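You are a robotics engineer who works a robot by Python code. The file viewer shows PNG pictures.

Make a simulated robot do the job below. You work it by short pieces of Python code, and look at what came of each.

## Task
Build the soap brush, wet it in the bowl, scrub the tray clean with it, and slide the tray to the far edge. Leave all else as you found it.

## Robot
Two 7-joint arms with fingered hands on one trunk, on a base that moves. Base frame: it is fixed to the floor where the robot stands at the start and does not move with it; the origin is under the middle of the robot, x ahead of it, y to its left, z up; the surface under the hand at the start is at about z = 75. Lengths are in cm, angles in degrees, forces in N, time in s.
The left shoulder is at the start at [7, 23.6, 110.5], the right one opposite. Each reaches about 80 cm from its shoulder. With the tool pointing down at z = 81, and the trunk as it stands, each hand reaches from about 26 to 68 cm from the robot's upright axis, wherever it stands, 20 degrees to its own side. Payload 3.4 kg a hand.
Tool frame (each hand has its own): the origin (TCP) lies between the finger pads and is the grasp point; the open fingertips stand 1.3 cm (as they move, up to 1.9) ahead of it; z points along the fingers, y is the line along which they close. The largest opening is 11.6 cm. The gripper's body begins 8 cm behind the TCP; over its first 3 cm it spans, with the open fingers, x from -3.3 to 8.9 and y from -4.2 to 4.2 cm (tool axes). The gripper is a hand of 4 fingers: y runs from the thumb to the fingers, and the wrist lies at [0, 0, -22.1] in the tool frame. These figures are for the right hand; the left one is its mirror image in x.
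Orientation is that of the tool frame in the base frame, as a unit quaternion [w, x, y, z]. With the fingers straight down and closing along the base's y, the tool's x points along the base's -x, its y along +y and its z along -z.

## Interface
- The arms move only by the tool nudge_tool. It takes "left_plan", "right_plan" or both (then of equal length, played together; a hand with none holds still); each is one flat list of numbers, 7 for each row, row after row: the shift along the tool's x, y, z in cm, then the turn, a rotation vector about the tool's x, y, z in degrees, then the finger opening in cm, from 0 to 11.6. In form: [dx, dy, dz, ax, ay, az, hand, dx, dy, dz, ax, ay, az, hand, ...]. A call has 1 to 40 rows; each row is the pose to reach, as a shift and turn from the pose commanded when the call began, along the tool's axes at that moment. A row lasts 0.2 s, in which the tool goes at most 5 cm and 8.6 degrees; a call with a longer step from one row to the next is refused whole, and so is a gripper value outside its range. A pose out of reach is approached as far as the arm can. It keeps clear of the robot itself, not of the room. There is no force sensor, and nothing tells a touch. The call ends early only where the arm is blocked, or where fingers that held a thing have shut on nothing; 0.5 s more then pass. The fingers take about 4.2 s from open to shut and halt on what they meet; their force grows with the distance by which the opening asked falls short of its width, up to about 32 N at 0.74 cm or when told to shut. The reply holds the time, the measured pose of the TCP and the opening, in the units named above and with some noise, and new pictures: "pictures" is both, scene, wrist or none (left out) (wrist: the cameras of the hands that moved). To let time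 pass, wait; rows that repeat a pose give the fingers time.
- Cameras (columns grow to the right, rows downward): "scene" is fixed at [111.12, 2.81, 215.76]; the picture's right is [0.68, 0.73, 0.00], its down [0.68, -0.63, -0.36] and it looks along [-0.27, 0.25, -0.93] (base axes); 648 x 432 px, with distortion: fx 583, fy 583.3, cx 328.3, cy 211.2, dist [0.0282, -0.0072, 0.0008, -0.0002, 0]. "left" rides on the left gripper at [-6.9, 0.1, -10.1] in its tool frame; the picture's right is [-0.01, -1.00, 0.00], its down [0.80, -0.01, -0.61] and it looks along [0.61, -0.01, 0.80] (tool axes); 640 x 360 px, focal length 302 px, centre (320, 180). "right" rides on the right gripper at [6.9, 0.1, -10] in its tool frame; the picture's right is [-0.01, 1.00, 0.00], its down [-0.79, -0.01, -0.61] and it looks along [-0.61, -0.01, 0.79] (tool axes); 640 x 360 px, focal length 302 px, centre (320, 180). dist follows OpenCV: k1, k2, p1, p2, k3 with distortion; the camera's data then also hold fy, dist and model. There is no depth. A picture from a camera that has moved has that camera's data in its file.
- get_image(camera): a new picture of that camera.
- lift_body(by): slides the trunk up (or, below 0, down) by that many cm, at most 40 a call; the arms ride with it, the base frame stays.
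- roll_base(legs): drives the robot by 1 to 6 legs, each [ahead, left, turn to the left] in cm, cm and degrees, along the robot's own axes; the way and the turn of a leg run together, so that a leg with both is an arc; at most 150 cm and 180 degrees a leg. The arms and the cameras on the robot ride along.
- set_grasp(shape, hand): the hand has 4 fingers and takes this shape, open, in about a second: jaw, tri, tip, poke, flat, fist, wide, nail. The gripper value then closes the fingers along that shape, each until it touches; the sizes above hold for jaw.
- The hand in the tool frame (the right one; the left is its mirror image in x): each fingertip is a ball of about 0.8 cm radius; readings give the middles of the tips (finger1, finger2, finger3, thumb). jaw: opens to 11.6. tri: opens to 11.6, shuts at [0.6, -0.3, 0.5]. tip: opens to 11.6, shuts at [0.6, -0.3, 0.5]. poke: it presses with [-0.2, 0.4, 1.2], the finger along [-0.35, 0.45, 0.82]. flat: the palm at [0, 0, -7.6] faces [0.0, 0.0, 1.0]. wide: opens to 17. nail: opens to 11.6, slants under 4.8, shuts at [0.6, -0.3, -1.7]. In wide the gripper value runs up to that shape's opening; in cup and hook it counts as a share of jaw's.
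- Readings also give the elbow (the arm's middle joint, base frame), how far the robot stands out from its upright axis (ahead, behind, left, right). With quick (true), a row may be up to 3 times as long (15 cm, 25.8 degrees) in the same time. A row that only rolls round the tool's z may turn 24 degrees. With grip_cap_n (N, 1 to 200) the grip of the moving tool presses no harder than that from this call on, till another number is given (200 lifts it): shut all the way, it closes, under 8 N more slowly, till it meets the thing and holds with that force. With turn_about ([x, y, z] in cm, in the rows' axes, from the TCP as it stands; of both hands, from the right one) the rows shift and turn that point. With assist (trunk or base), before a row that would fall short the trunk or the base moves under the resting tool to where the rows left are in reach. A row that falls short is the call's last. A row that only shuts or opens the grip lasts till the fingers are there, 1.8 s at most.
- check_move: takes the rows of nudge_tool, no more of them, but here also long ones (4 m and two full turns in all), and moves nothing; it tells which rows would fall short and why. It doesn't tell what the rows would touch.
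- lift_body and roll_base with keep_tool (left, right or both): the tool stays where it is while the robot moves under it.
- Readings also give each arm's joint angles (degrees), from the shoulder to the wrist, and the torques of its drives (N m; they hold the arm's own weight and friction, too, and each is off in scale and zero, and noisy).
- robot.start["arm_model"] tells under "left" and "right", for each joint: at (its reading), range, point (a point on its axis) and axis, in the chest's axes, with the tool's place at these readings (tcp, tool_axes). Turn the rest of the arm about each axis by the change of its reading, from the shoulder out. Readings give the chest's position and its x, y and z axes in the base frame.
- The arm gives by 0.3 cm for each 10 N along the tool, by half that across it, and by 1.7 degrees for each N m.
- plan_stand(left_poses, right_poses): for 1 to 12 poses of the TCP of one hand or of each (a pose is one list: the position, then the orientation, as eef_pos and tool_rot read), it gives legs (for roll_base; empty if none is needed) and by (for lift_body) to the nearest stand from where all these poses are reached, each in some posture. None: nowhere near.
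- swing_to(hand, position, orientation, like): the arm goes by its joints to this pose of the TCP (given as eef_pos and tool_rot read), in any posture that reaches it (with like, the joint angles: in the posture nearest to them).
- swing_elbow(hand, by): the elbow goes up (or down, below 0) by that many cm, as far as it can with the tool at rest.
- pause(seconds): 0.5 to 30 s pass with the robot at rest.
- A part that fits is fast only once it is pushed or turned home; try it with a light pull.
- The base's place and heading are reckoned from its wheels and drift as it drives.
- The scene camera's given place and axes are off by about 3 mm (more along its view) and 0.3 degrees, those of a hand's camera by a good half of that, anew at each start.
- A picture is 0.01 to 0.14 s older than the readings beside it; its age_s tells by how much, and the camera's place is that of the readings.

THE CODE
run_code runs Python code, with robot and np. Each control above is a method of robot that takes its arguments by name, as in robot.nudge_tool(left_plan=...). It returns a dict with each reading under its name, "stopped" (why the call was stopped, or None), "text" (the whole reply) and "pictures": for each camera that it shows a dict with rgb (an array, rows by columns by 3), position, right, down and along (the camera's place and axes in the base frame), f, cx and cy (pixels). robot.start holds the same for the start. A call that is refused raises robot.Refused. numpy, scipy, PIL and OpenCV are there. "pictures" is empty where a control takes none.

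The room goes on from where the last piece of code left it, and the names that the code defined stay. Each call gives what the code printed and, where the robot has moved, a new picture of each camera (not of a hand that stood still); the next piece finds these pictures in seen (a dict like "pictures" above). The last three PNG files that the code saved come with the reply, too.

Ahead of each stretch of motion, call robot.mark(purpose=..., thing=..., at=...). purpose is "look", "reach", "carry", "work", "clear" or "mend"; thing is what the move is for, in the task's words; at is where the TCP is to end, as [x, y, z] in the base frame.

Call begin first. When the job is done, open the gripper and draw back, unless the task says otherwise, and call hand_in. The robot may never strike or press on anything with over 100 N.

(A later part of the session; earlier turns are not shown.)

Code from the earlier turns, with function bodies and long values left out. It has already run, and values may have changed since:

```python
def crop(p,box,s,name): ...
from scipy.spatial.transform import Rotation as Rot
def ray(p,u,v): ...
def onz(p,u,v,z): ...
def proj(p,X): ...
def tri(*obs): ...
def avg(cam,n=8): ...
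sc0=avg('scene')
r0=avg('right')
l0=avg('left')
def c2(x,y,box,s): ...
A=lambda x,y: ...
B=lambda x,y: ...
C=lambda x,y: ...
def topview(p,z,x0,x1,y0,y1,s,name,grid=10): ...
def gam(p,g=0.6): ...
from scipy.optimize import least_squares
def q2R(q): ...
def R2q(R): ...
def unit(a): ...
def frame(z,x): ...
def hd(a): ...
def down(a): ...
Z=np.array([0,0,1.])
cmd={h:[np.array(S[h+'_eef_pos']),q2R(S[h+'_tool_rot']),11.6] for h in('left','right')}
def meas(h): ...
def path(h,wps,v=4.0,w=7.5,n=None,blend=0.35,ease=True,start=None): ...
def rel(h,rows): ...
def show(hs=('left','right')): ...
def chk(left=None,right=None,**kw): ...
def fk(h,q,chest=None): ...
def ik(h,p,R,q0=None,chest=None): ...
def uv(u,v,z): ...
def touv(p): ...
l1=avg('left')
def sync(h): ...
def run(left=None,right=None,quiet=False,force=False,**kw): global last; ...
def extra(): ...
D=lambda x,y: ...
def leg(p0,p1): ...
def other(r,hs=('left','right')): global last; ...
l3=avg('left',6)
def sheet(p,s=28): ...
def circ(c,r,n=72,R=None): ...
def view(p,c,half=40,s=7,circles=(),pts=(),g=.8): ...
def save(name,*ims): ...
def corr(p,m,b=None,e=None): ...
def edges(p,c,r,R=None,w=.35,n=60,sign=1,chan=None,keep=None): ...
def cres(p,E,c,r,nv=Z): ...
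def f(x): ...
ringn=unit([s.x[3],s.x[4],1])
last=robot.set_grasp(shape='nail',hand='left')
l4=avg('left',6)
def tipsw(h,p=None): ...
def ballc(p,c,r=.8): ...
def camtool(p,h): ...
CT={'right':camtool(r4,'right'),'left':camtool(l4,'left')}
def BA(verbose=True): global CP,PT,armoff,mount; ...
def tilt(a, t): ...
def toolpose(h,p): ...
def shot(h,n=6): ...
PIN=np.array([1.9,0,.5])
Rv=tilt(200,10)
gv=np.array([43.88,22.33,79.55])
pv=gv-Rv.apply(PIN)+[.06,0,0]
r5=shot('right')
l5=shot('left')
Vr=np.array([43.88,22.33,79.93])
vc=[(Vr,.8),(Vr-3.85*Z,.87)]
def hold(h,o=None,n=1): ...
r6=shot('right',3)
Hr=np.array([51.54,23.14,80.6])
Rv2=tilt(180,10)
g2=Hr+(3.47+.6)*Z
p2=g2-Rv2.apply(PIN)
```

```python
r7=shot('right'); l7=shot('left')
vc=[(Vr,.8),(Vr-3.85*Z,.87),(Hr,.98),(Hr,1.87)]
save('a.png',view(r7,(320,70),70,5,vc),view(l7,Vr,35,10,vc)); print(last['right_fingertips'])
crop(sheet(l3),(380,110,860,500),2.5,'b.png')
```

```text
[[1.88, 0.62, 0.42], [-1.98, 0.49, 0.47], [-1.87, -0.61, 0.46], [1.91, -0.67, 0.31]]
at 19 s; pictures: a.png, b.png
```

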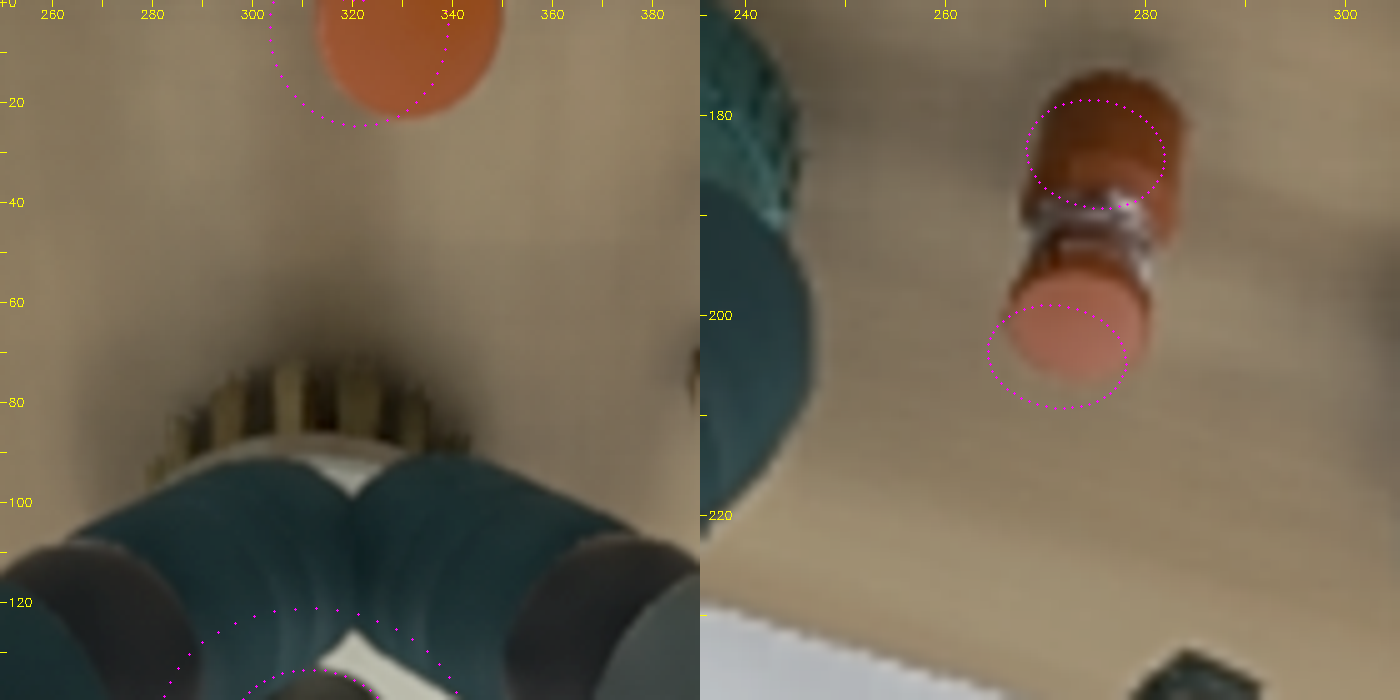

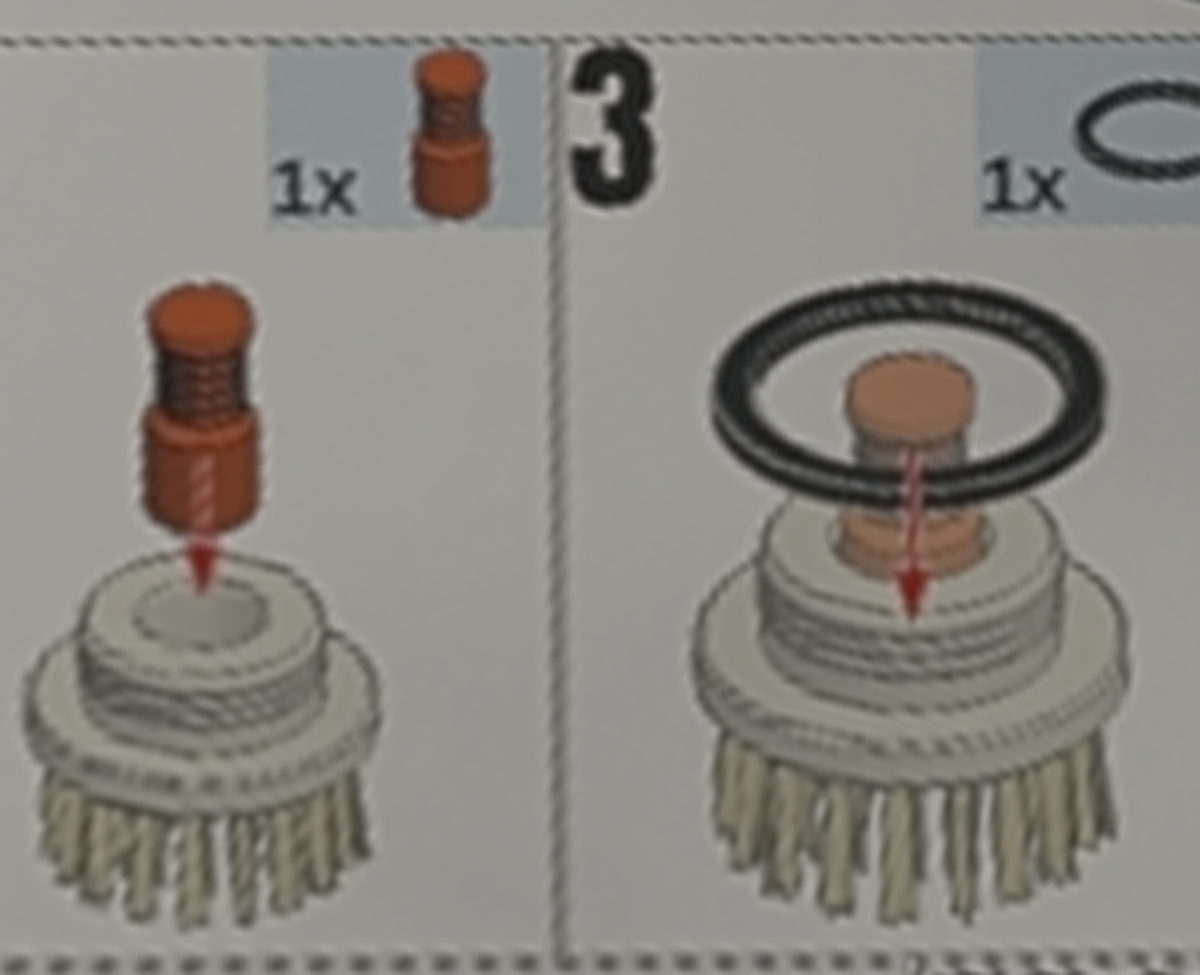

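```python
a=onz(r7,331.2,23.4,79.93)+.8*hd(192); b=Vr+onz(l7,273.3,200.9,79.93)-onz(l7,273.7,204.4,79.93); print(a,b)
Vr=(a+b)/2; Rv=tilt(183,5); gv=np.r_[Vr[:2],78.8]; pv=gv-Rv.apply(PIN)+[.05,-.03,-.05]
robot.mark(purpose='mend',thing='valve of the soap brush',at=list(pv))
run(right=path('right',[(pv+3.6*Z,Rv,3.1),(pv,Rv,3.1)],v=.8,w=2,blend=.25))
r5=shot('right'); vc=[(Vr,.8),(Vr-3.85*Z,.87)]
save('a.png',view(r5,(320,130),90,4,[ballc(r5,c) for c in tipsw('right')]+vc))
print(tipsw('right').round(2),Vr)
```

```text
[43.74372601 22.75247873 79.93      ] [43.55678493 22.76169234 79.93      ]
right pos [45.63 22.8  79.51] err [ 0.08 -0.02  0.1 ] rot err [-0.2  0.2 -0. ] open 2.97 
  q [121.5, -6.9, -140.4, 95.6, -55.4, 41.2, 172.8] tq [10.3, 2.32, 3.09, -3.53, -0.08, 0.06, 0.0] elbow [37.7, 1.42, 122.77]
t 21.8 stopped None chest [3.62, 13.05, 110.75]
[[43.75 25.   78.9 ]
 [47.45 25.2  79.17]
 [47.64 20.58 79.14]
 [43.98 20.32 78.92]] [43.65025547 22.75708553 79.93      ]
at 22 s; pictures: scene, right, a.png
```

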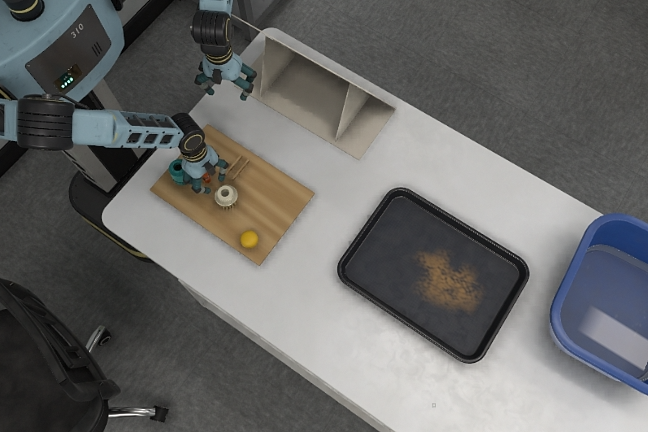

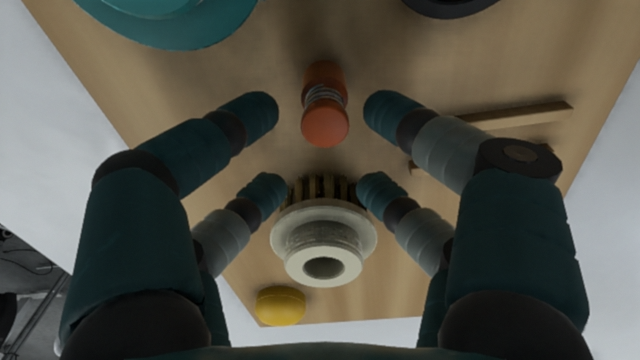

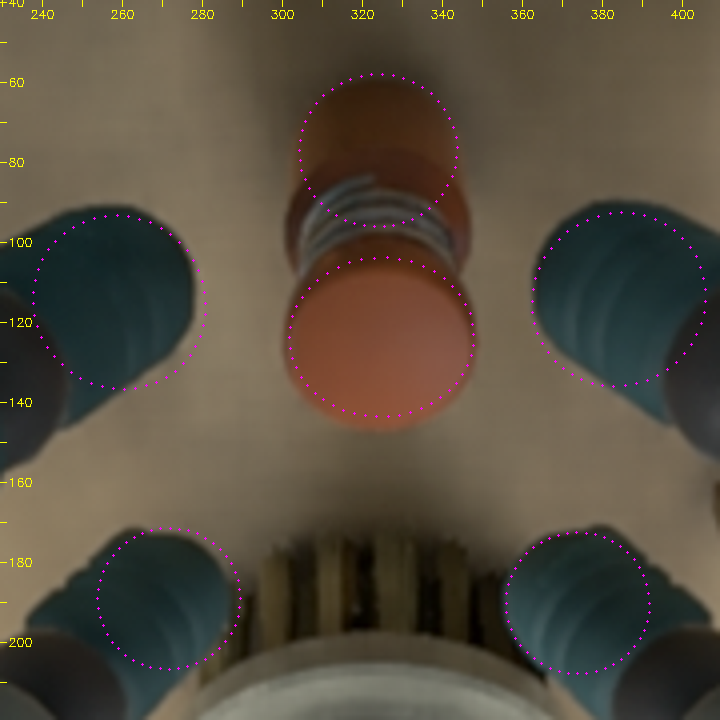

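```python
pv=pv+[-.03,.1,-.05]
run(right=[(pv,Rv,2.6),(pv,Rv,0.6)],grip_cap_n=12)
print(last['right_fingertips'])
r6=shot('right',3)
save('a.png',view(r6,(320,130),90,4,vc))
```

```text
right pos [45.57 22.93 79.36] err [ 0.05  0.01 -0.  ] rot err [-0.2  0.2 -0. ] open 1.11 
  q [121.4, -7.1, -140.3, 95.5, -55.4, 41.2, 172.9] tq [10.59, 2.85, 3.38, -2.86, -0.03, 0.01, 0.09] elbow [38.0, 1.5, 122.78]
t 23.6 stopped None chest [3.62, 13.05, 110.74]
[[1.93, 1.25, 0.46], [-1.91, 0.58, 0.08], [-1.89, -0.53, 0.2], [1.84, -1.07, 0.35]]
at 24 s; pictures: scene, right, a.png
```

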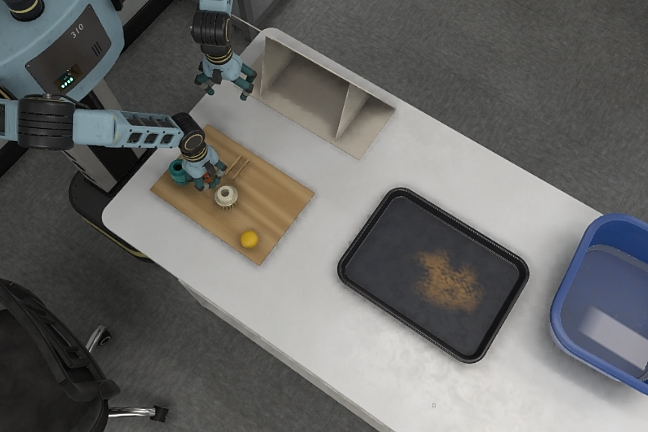

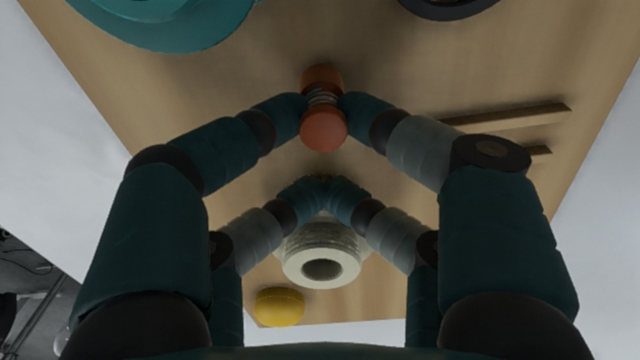

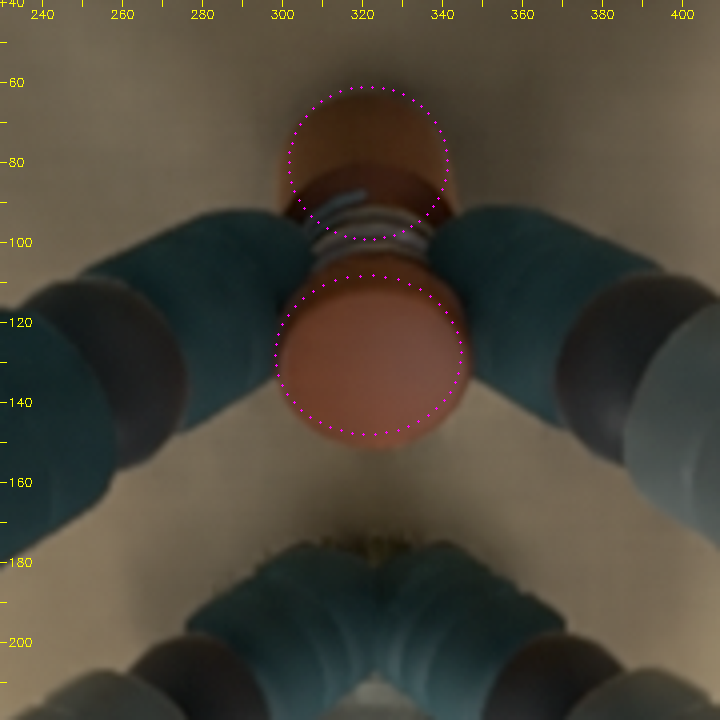

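```python
VB=Rv.inv().apply(np.array([43.74,22.77,76.08])-pv); Rv2=tilt(170,5)
p2=Hr+.6*Z-Rv2.apply(VB)
robot.mark(purpose='carry',thing='valve of the soap brush',at=list(p2-2*Z))
run(right=path('right',[(pv+5.9*Z,tilt(178,5),None),(p2+.5*Z,Rv2,None),(p2,Rv2,None)],v=1.3,w=5,blend=.2))
r7=shot('right'); l7=shot('left')
vb=Hr+.6*Z; vc=[(vb+3.85*Z,.8),(vb,.87),(Hr,.98),(Hr,1.87)]
save('a.png',view(r7,(320,95),70,5,vc),view(l7,Hr+Z,35,10,vc)); print(last['right_fingertips'])
```

```text
right pos [53.26 22.83 84.47] err [-0.05 -0.06 -0.01] rot err [0.1 0.  0.2] open 0.96 
  q [120.8, -4.0, -140.3, 79.8, -45.9, 52.9, 167.7] tq [11.44, 2.0, 3.28, -4.03, -0.07, 0.0, 0.1] elbow [38.36, 0.31, 122.4]
t 26.7 stopped None chest [3.55, 13.16, 110.7]
[[1.93, 1.25, 0.46], [-1.89, 0.57, 0.23], [-1.89, -0.53, 0.2], [1.84, -1.07, 0.35]]
at 27 s; pictures: scene, right, a.png
```

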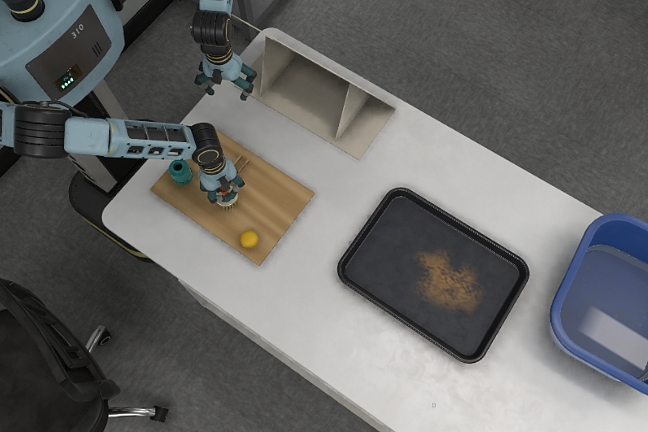

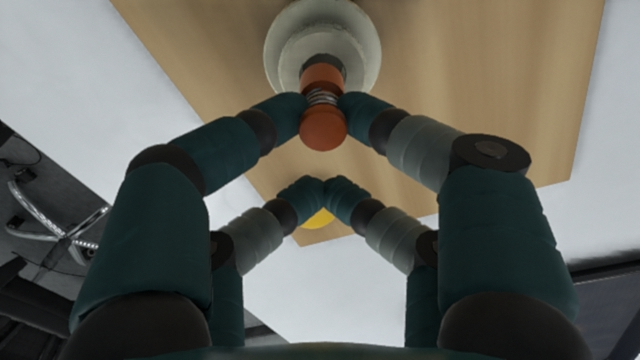

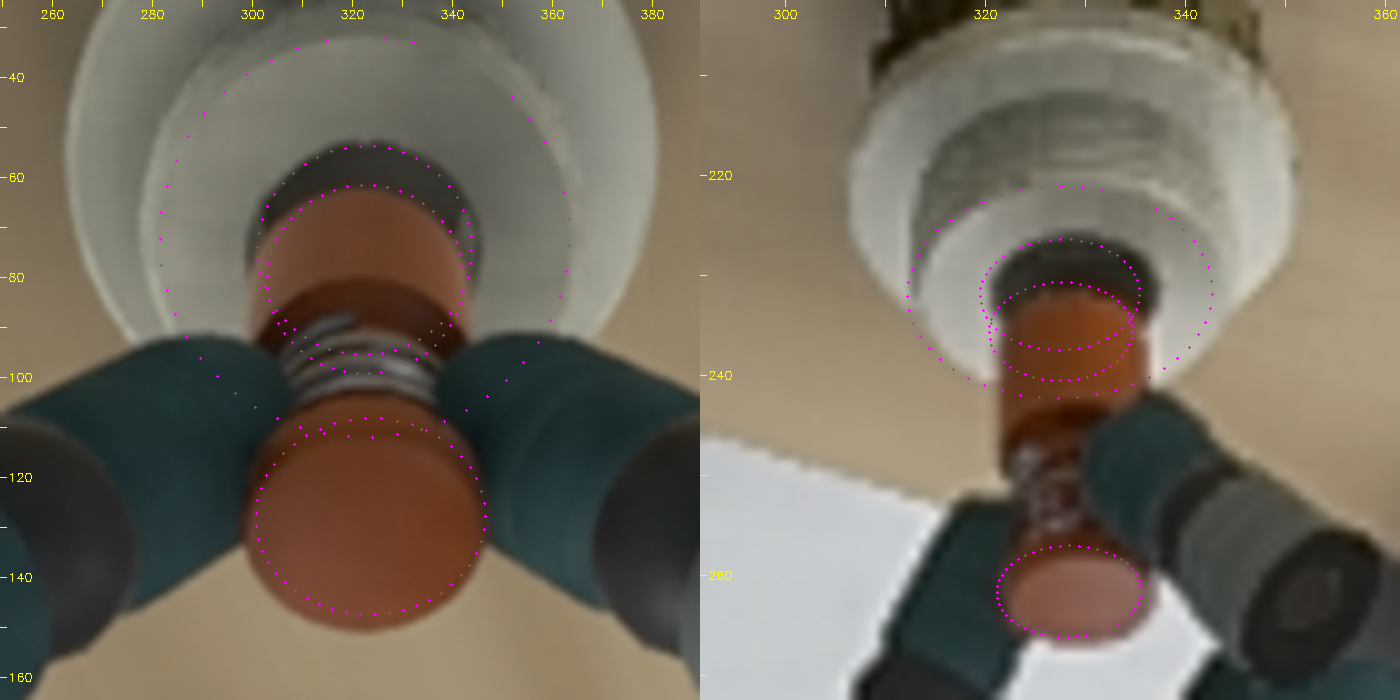

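```python
a=tri((r7,322.2,75.8),(l7,329.2,231.6)); b=tri((r7,321.7,81.3),(l7,329.0,237.1)); c=tri((r7,322.8,131.5),(l7,329.7,262.4))
print(a,b,c)
```

```text
(array([51.73, 23.13, 80.36]), [0.08, 0.08]) (array([51.62, 23.14, 81.3 ]), [0.12, 0.12]) (array([51.73, 23.09, 84.99]), [0.04, 0.04])
at 27 s; pictures: none, as the robot has not moved
```

```python
p2=p2+[.05,0,0]
run(right=path('right',[(p2-1.5*Z,Rv2,None)],v=.4,ease=False))
r8=shot('right'); l8=shot('left')
vb=Hr-.9*Z; vc=[(vb+3.85*Z,.8),(Hr,1.08),(Hr,1.9)]
save('a.png',view(r8,(320,95),70,5,vc),view(l8,Hr+Z,35,10,vc)); print(last['right_fingertips'])
```

```text
right pos [53.42 22.91 82.99] err [0.06 0.02 0.01] rot err [0.1 0.  0.4] open 0.96 
  q [118.9, -4.8, -141.2, 79.0, -46.6, 51.5, 168.0] tq [12.02, 1.86, 2.58, -3.74, -0.08, -0.07, 0.1] elbow [38.56, 0.89, 121.84]
t 28.0 stopped None chest [3.57, 13.16, 110.7]
[[1.93, 1.25, 0.46], [-1.89, 0.57, 0.23], [-1.89, -0.53, 0.2], [1.84, -1.07, 0.35]]
at 28 s; pictures: scene, right, a.png
```

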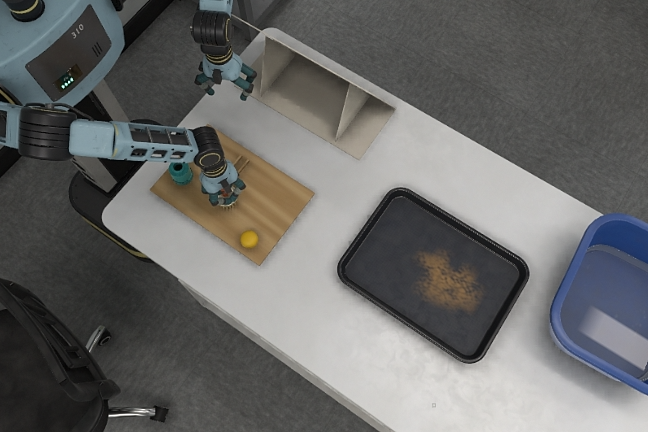

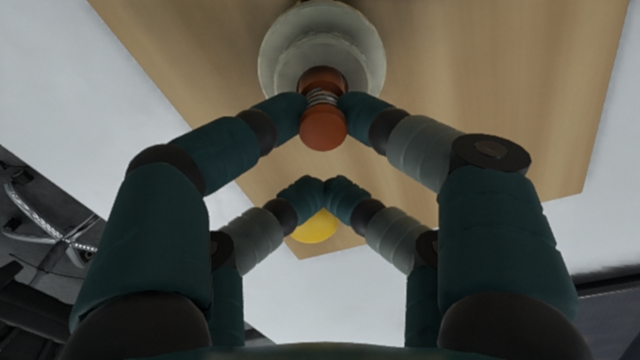

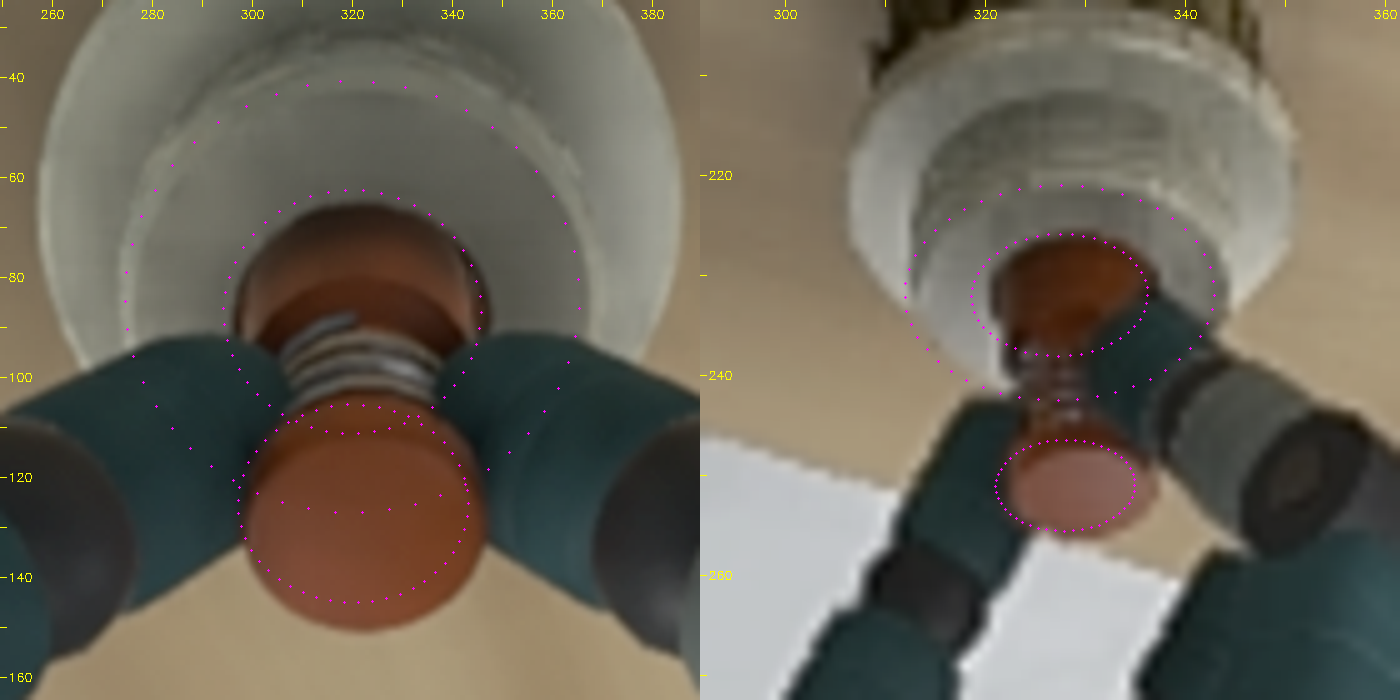

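```python
run(right=path('right',[(p2-2.12*Z,Rv2,None)],v=.35,ease=False),quiet=True)
print(last['right_fingertips'])
robot.mark(purpose='clear',thing='valve of the soap brush',at=list(p2+3*Z))
run(right=hold('right',3.2))
r8=shot('right',3); l8=shot('left',3)
vb=Hr-1.5*Z; vc=[(vb+3.85*Z,.8),(Hr,1.08),(Hr,1.9)]
save('a.png',view(r8,(320,95),70,5,vc),view(l8,Hr+Z,35,10,vc))
print('chair back low corner',tri((sc0,118,390),(r0,163,44)))
print('spine',tri((sc0,62,384),(r0,88,93)),tri((sc0,85,368),(r0,146,82)))
crop(gam(l1,.5),(480,100,640,360),4,'b.png'); crop(gam(l4,.5),(100,200,640,360),2.5,'c.png')
```

```text
[[1.93, 1.25, 0.46], [-1.89, 0.57, 0.23], [-1.89, -0.53, 0.2], [1.84, -1.07, 0.35]]
right pos [53.36 22.86 82.42] err [ 0.   -0.03  0.06] rot err [0.1 0.  0.4] open 3.32 
  q [118.2, -5.0, -141.6, 78.9, -46.8, 50.8, 168.2] tq [12.44, 2.17, 2.89, -3.67, -0.08, -0.03, 0.0] elbow [38.75, 1.1, 121.57]
t 30.2 stopped None chest [3.56, 13.16, 110.7]
chair back low corner (array([ 58.21, -34.39,  35.4 ]), [1.22, 1.22])
spine (array([ 57.6 , -35.73,  65.45]), [0.83, 0.83]) (array([ 57.17, -29.51,  61.24]), [1.77, 1.77])
at 30 s; pictures: scene, right, a.png, b.png, c.png
```

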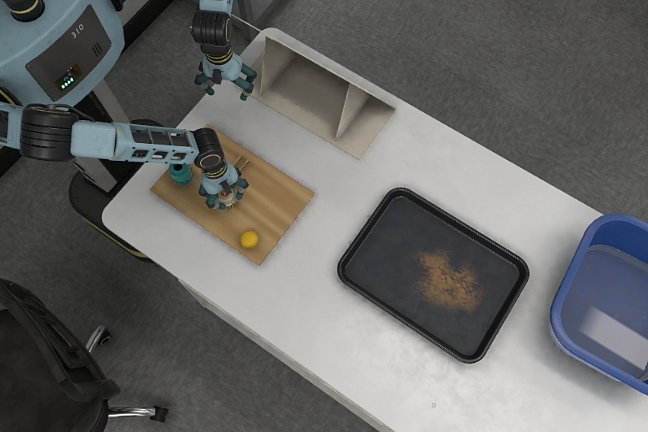

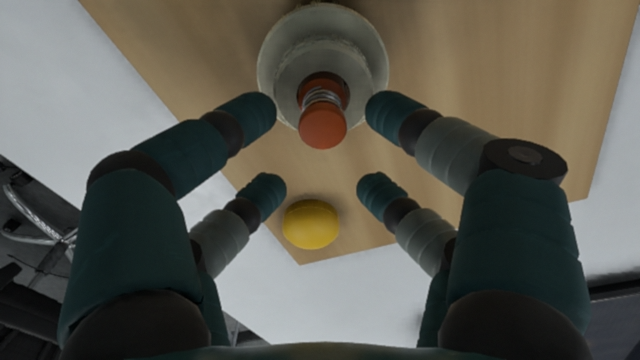

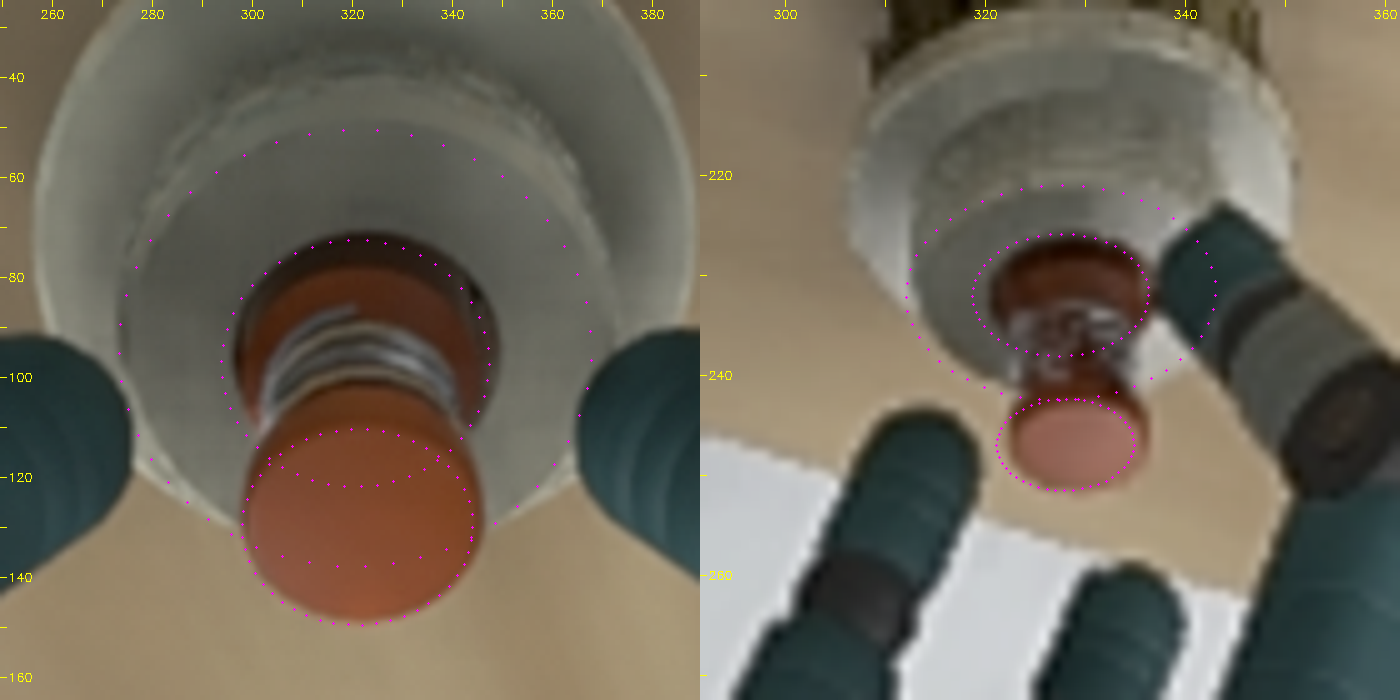

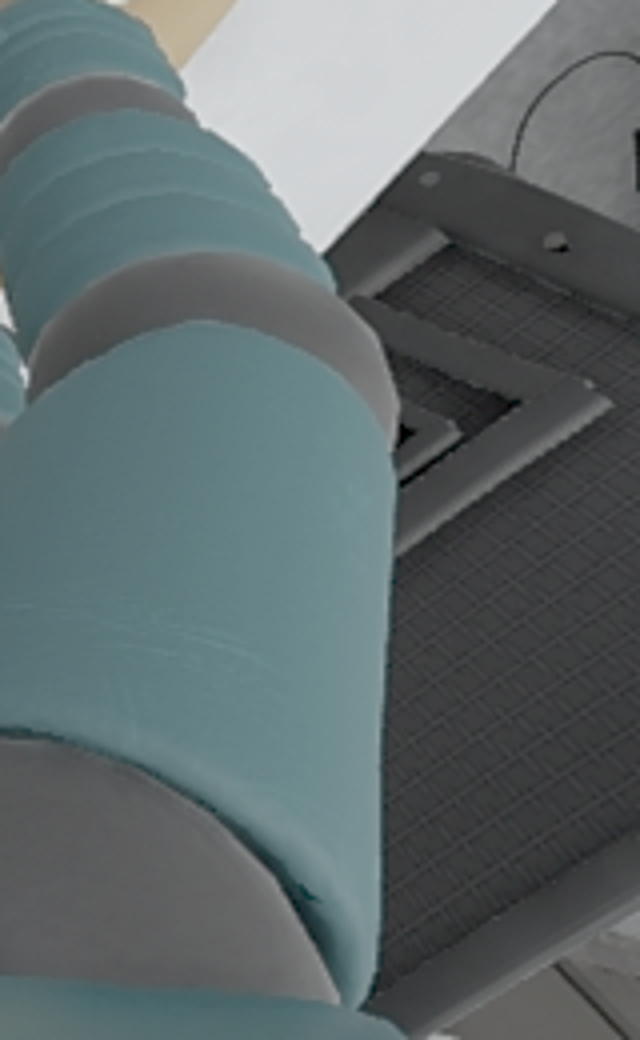

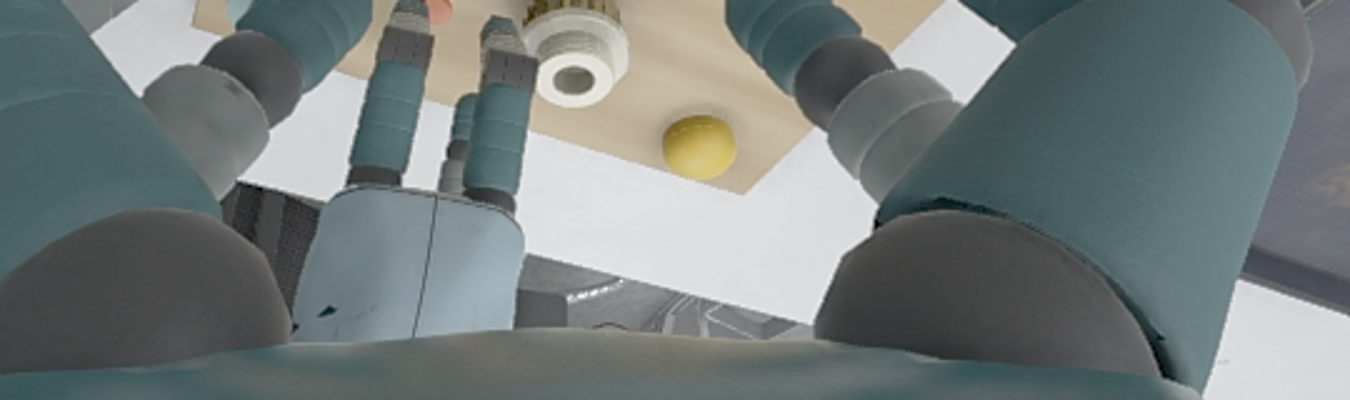

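```python
def ony(p,u,v,y):
    o,d=ray(p,u,v); return (o+d*(y-o[1])/d[1]).round(1)
print('spine top corner',tri((l1,632,200),(r0,88,93)),'low corner',tri((l1,588,139),(r0,160,44)))
for y in(-25,-30,-35,-40): print(y,'top edge l1',ony(l1,585,358,y),ony(l1,639,326,y),'r0',ony(r0,25,258,y),ony(r0,0,228,y))
def sim(h,rows,every=3):
    q=np.array(last[h+'_joint angles'])
    for i,(p,R,o) in enumerate(rows):
        q,e,el=ik(h,p,R,q)
        if i%every==0 or i==len(rows)-1: print(i,q,e,el)
def side(a,t):  # tool z at heading a, dipped by t; camera on top
    return frame(hd(a)*np.cos(np.radians(t))-Z*np.sin(np.radians(t)),Z)
pw=np.r_[(Hr-14.5*hd(72))[:2],87]; Rw=side(72,5)
pr=cmd['right'][0]
Rr=path('right',[(pr+5*Z,tilt(160,5),3.6),([52,14,90],tilt(100,-25),7),(pw,Rw,8)],v=3,w=8)
sim('right',Rr); chk(right=Rr)
```

```text
spine top corner (array([ 56.31, -31.47,  69.7 ]), [0.0, 0.0]) low corner (array([ 58.34, -27.63,  52.47]), [4.42, 4.42])
-25 top edge l1 [ 27.4 -25.   92.6] [ 38.2 -25.   92.1] r0 [ 62.1 -25.   93.8] [ 58.5 -25.   93.7]
-30 top edge l1 [ 26.5 -30.   90.9] [ 37.9 -30.   90.4] r0 [ 66.2 -30.   90.6] [ 61.9 -30.   90.4]
-35 top edge l1 [ 25.5 -35.   89.2] [ 37.7 -35.   88.7] r0 [ 70.2 -35.   87.3] [ 65.2 -35.   87.1]
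-40 top edge l1 [ 24.6 -40.   87.5] [ 37.4 -40.   87. ] r0 [ 74.3 -40.   84.1] [ 68.6 -40.   83.8]
0 [ 119.1   -5.4 -141.2   77.8  -45.5   52.7  170.1] 0.0 [ 38.5   1.  121.9]
3 [ 126.6   -2.5 -146.    79.3  -27.2   54.2  171. ] 1.32 [ 37.4  -0.9 125. ]
6 [ 125.2   12.2 -146.    83.7  -18.5   52.8  171. ] 4.1 [ 39.1  -7.7 124.3]
9 [ 122.8   28.6 -146.    90.7  -10.5   47.   171. ] 6.72 [ 39.4 -15.3 122.1]
12 [ 121.6   47.4 -146.   107.2   -6.3   29.1  171. ] 4.49 [ 37.  -23.3 119. ]
15 [ 117.4   68.2 -144.5  122.4   -7.5   15.   167.8] 0.0 [ 31.8 -30.3 114. ]
18 [  74.5   79.3 -115.7  122.3   40.8   25.1  107.7] 0.0 [ 27.8 -32.9 107.4]
19 [  70.9   78.9 -115.   121.6   46.3   29.3  101.4] 0.0 [ 27.8 -32.8 107. ]
20 rows: right hand would fall short: row 4, 5, 6, 7, 8, 9, 10, 11, 12, 13, 14, 15, 16 (row 4: joint 3, 7 at its end (1 is at the shoulder); short by 0.6 cm and 4.0 degrees; another posture of the arm reaches the last pose; with assist the robot looks for a place from which the rows are in reach)
right fingertips at the last pose, as now bent (base frame): [[49.5, 9.1, 88.9], [49.3, 8.8, 85.1], [44.9, 10.4, 85.1], [45.0, 10.6, 88.9]]
at 30 s; pictures: scene
```

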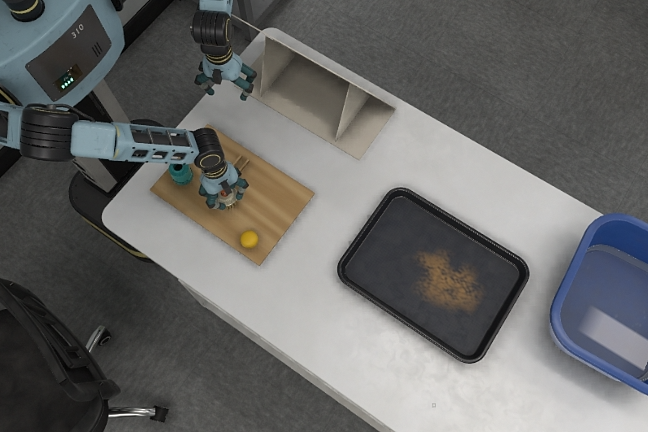

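```python
q0=np.array(last['right_joint angles']); q1=np.array([70.9,78.9,-115.,121.6,46.3,29.3,101.4])
pr=cmd['right'][0]; qa=ik('right',pr+5*Z,tilt(176,6))[0]
wps=[(pr+5*Z,tilt(176,6),3.6)]
for s_ in(.2,.4,.6,.8):
    p,R,_=fk('right',qa+(q1-qa)*s_); print(p.round(1),R.apply([0,0,1]).round(2),R.apply([1,0,0]).round(2))
    wps.append(((pr+5*Z)*(1-s_)+pw*s_+np.array([3,0,2.5])*np.sin(np.pi*s_),R,3.6+4.4*s_))
wps.append((pw,Rw,8))
Rr=path('right',wps,v=3,w=8)
sim('right',Rr); chk(right=Rr)
```

```text
[45.  23.  83.9] [-0.34  0.31 -0.89] [-0.91  0.13  0.4 ]
[40.7 23.3 85.4] [-0.51  0.65 -0.57] [-0.67  0.11  0.73]
[41.3 21.6 87.9] [-0.37  0.9  -0.25] [-0.42  0.08  0.91]
[44.4 16.8 88.6] [-0.04  1.   -0.07] [-0.19  0.06  0.98]
0 [ 119.1   -4.9 -140.7   78.5  -46.7   52.3  166.6] 0.0 [ 38.5   0.7 121.9]
3 [ 118.4    6.  -134.3   76.9  -40.3   59.6  154. ] 0.0 [ 39.9  -4.  122. ]
6 [ 108.    17.3 -127.3   67.5  -27.9   69.9  142.2] 0.0 [ 42.   -8.8 117.3]
9 [  98.9   28.1 -121.6   65.6  -15.6   73.5  137.8] 0.0 [ 42.2 -13.7 113.1]
12 [  91.5   42.  -118.    75.4   -3.6   67.   136.4] 0.0 [ 40.3 -19.9 109.9]
15 [  83.7   58.1 -115.5   93.     9.1   52.5  132.1] 0.0 [ 36.  -26.4 107.6]
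18 [  72.6   73.7 -111.9  113.3   28.2   34.6  117.7] 0.0 [ 30.  -31.5 106.6]
20 [  65.6   79.3 -109.3  121.6   44.4   28.6  102.8] 0.0 [ 27.5 -32.9 106.6]
21 rows: every row is in reach
right fingertips at the last pose, as now bent (base frame): [[49.5, 9.1, 88.9], [49.3, 8.8, 85.1], [44.9, 10.4, 85.1], [45.0, 10.6, 88.9]]
at 30 s; pictures: scene
```

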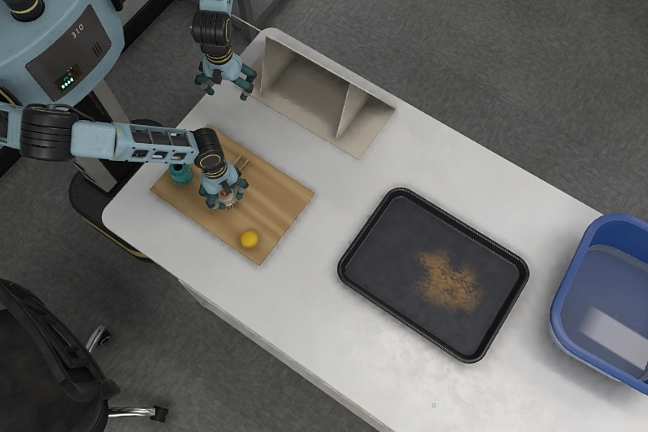

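```python
cl4=corr(l4,mount['left']); rg=onz(cl4,256.4,136.0,76.45); print(rg)
Rg=down(-53); pl=np.r_[rg[:2],77.6]
L=hold('left',None,8)+path('left',[(pl+9*Z,Rg,5.2),(pl,Rg,4.8)],n=13)
robot.mark(purpose='reach',thing='seal ring of the soap brush',at=list(pl-2.4*Z))
run(left=L,right=Rr); print(last['left_fingertips'])
l9=shot('left'); r9=shot('right')
crop(gam(l9,.8),(0,0,640,360),2,'a.png'); crop(gam(r9,.8),(0,0,640,360),2,'b.png')
```

```text
[38.462008   27.09198981 76.45      ]
left pos [38.26 27.27 77.62] err [-0.2   0.18  0.02] rot err [ 0.3  0.1 -0.2] open 4.81 
  q [107.8, 20.4, -127.9, 113.9, -85.9, 55.1, 110.9] tq [10.95, 1.04, 4.19, -0.74, -0.01, 0.07, 0.0] elbow [28.3, 50.17, 116.96]
right pos [47.06  9.36 87.12] err [0.   0.01 0.12] rot err [ 0.1 -0.1  0.2] open 7.77 
  q [61.8, 79.7, -105.2, 122.1, 43.1, 28.2, 103.5] tq [5.05, 2.78, 4.8, 2.27, 0.18, 0.73, 0.04] elbow [27.0, -33.4, 106.01]
t 35.9 stopped None chest [3.56, 12.95, 110.68]
[[-1.92, 2.85, -1.38], [1.93, 2.87, -1.29], [1.85, -2.92, -1.38], [-1.89, -2.84, -1.34]]
at 36 s; pictures: scene, right, left, a.png, b.png
```

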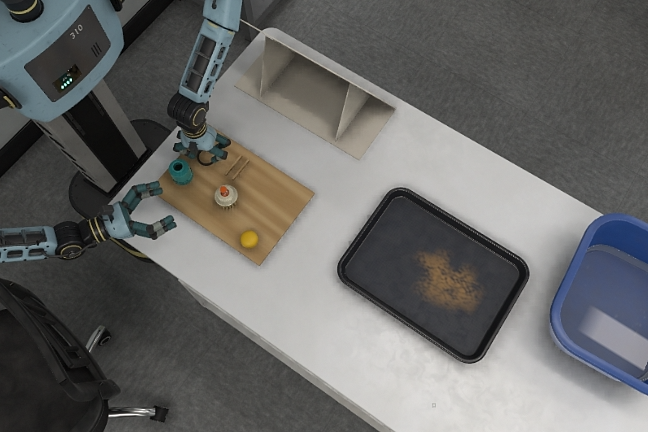

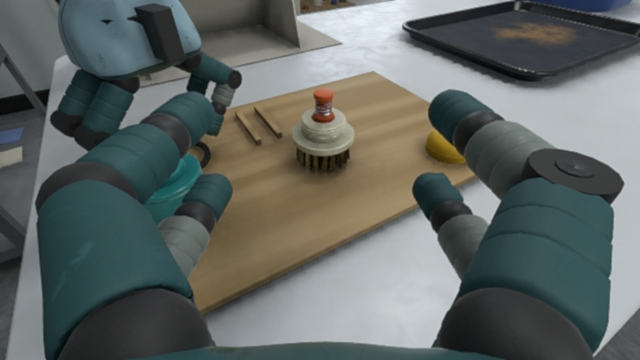

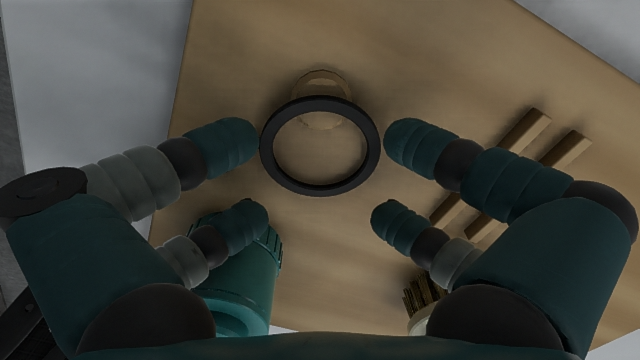

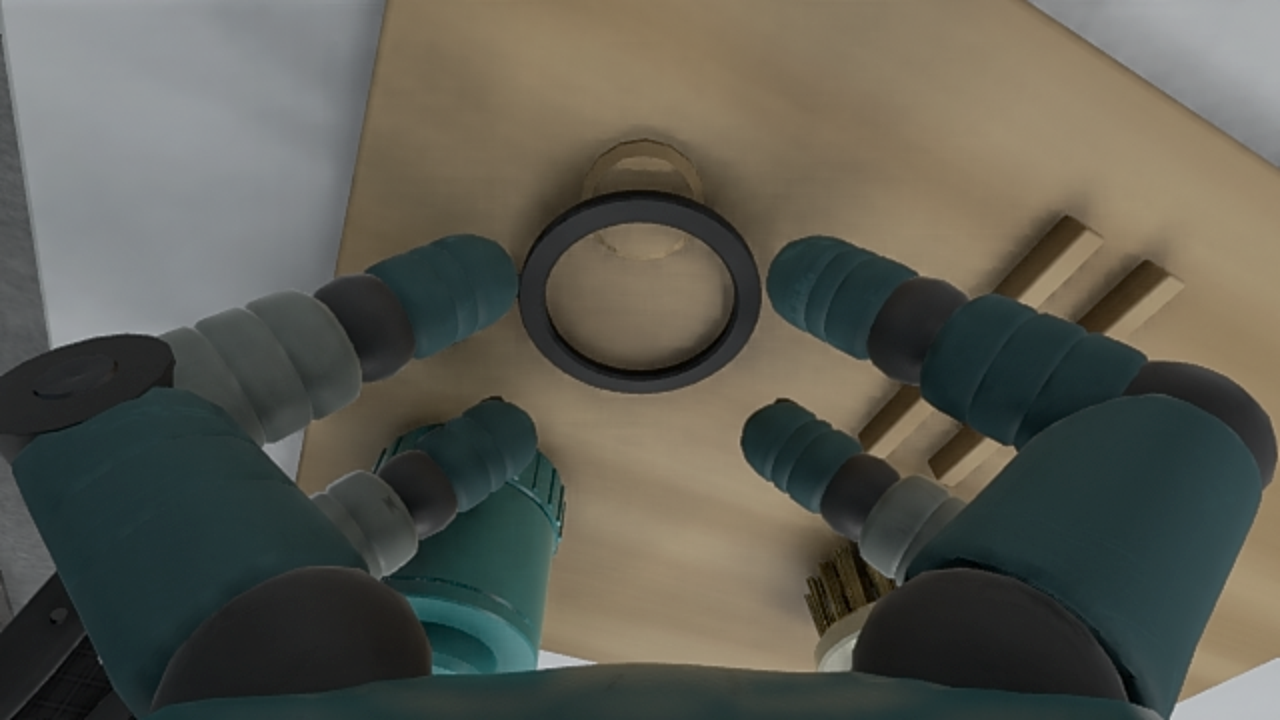

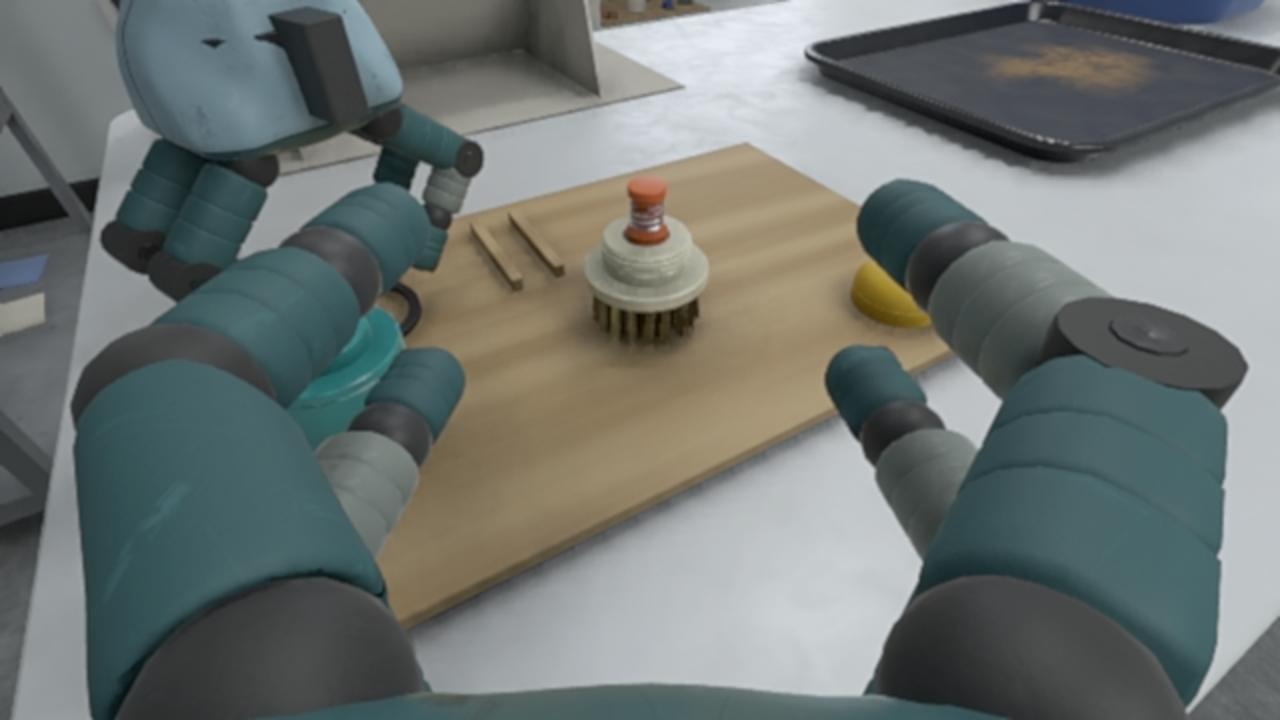

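```python
c0=onz(l9,320,147,76.5); Rt=frame(ringn,[1,0,0])
def far(a,q): return True
Eo=edges(l9,c0,2.6,Rt,w=.3,keep=lambda a,q:q[1]>152); Ei=edges(l9,c0,2.08,Rt,w=.3,sign=-1,keep=lambda a,q:q[1]<140)
Eo2=edges(l9,c0-.3*Z,2.6,Rt,w=.25,keep=lambda a,q:q[1]<125); Ei2=edges(l9,c0-.3*Z,2.08,Rt,w=.25,sign=-1,keep=lambda a,q:q[1]>152)
def f(x,z):
    nv=unit([x[2],x[3],1]); c=np.r_[x[:2],z]
    return cres(l9,Eo,c,x[4],nv)+cres(l9,Ei,c,x[5],nv)+cres(l9,Eo2,c-x[6]*nv,x[4],nv)+cres(l9,Ei2,c-x[6]*nv,x[5],nv)+[(x[6]-.3)*.3]
for z in(76.4,76.6):
    s=least_squares(f,np.r_[c0[:2],.05,-.05,2.6,2.08,.3],args=(z,),loss='soft_l1',f_scale=.02); print(z,s.x.round(3),np.std(s.fun))
u9=proj(l9,np.r_[s.x[:2],76.6])[0]
print(tri((l9,*u9),(cl4,256.4,136.7)),tri((l9,*u9),(cl4,256.4,136.7),(corr(l0,mount['left']),*C(354,221))))
tl=tipsw('left'); print(tl.round(2))
save('a.png',view(r9,(213,125),30,12,[ballc(r9,c) for c in tl]),view(l9,(320,160),100,3.6,[ballc(l9,c) for c in tl]+[(np.r_[s.x[:2],76.6],r_,frame([s.x[2],s.x[3],1],[1,0,0])) for r_ in s.x[4:6]]))
hc=[(Hr,1.87),(Hr-1.5*Z,2.9),(Hr-2.2*Z,2.9),(Hr-4.52*Z,2.5),(Hr+2.35*Z,.8)]
save('b.png',view(r9,Hr-Z,50,10,hc))
```

```text
76.4 [38.207 27.441 -0.     0.085  2.473  1.964  0.153] 0.16714892683147425
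76.6 [38.136 27.533 -0.     0.085  2.43   1.93   0.151] 0.16418604469689335
(array([38.43, 27.1 , 76.17]), [0.24, 0.24]) (array([38.53, 26.89, 75.83]), [0.27, 0.21, 0.07])
[[34.83 27.09 79.01]
 [37.12 24.   78.89]
 [41.71 27.53 79.  ]
 [39.41 30.48 78.98]]
at 36 s; pictures: a.png, b.png
```

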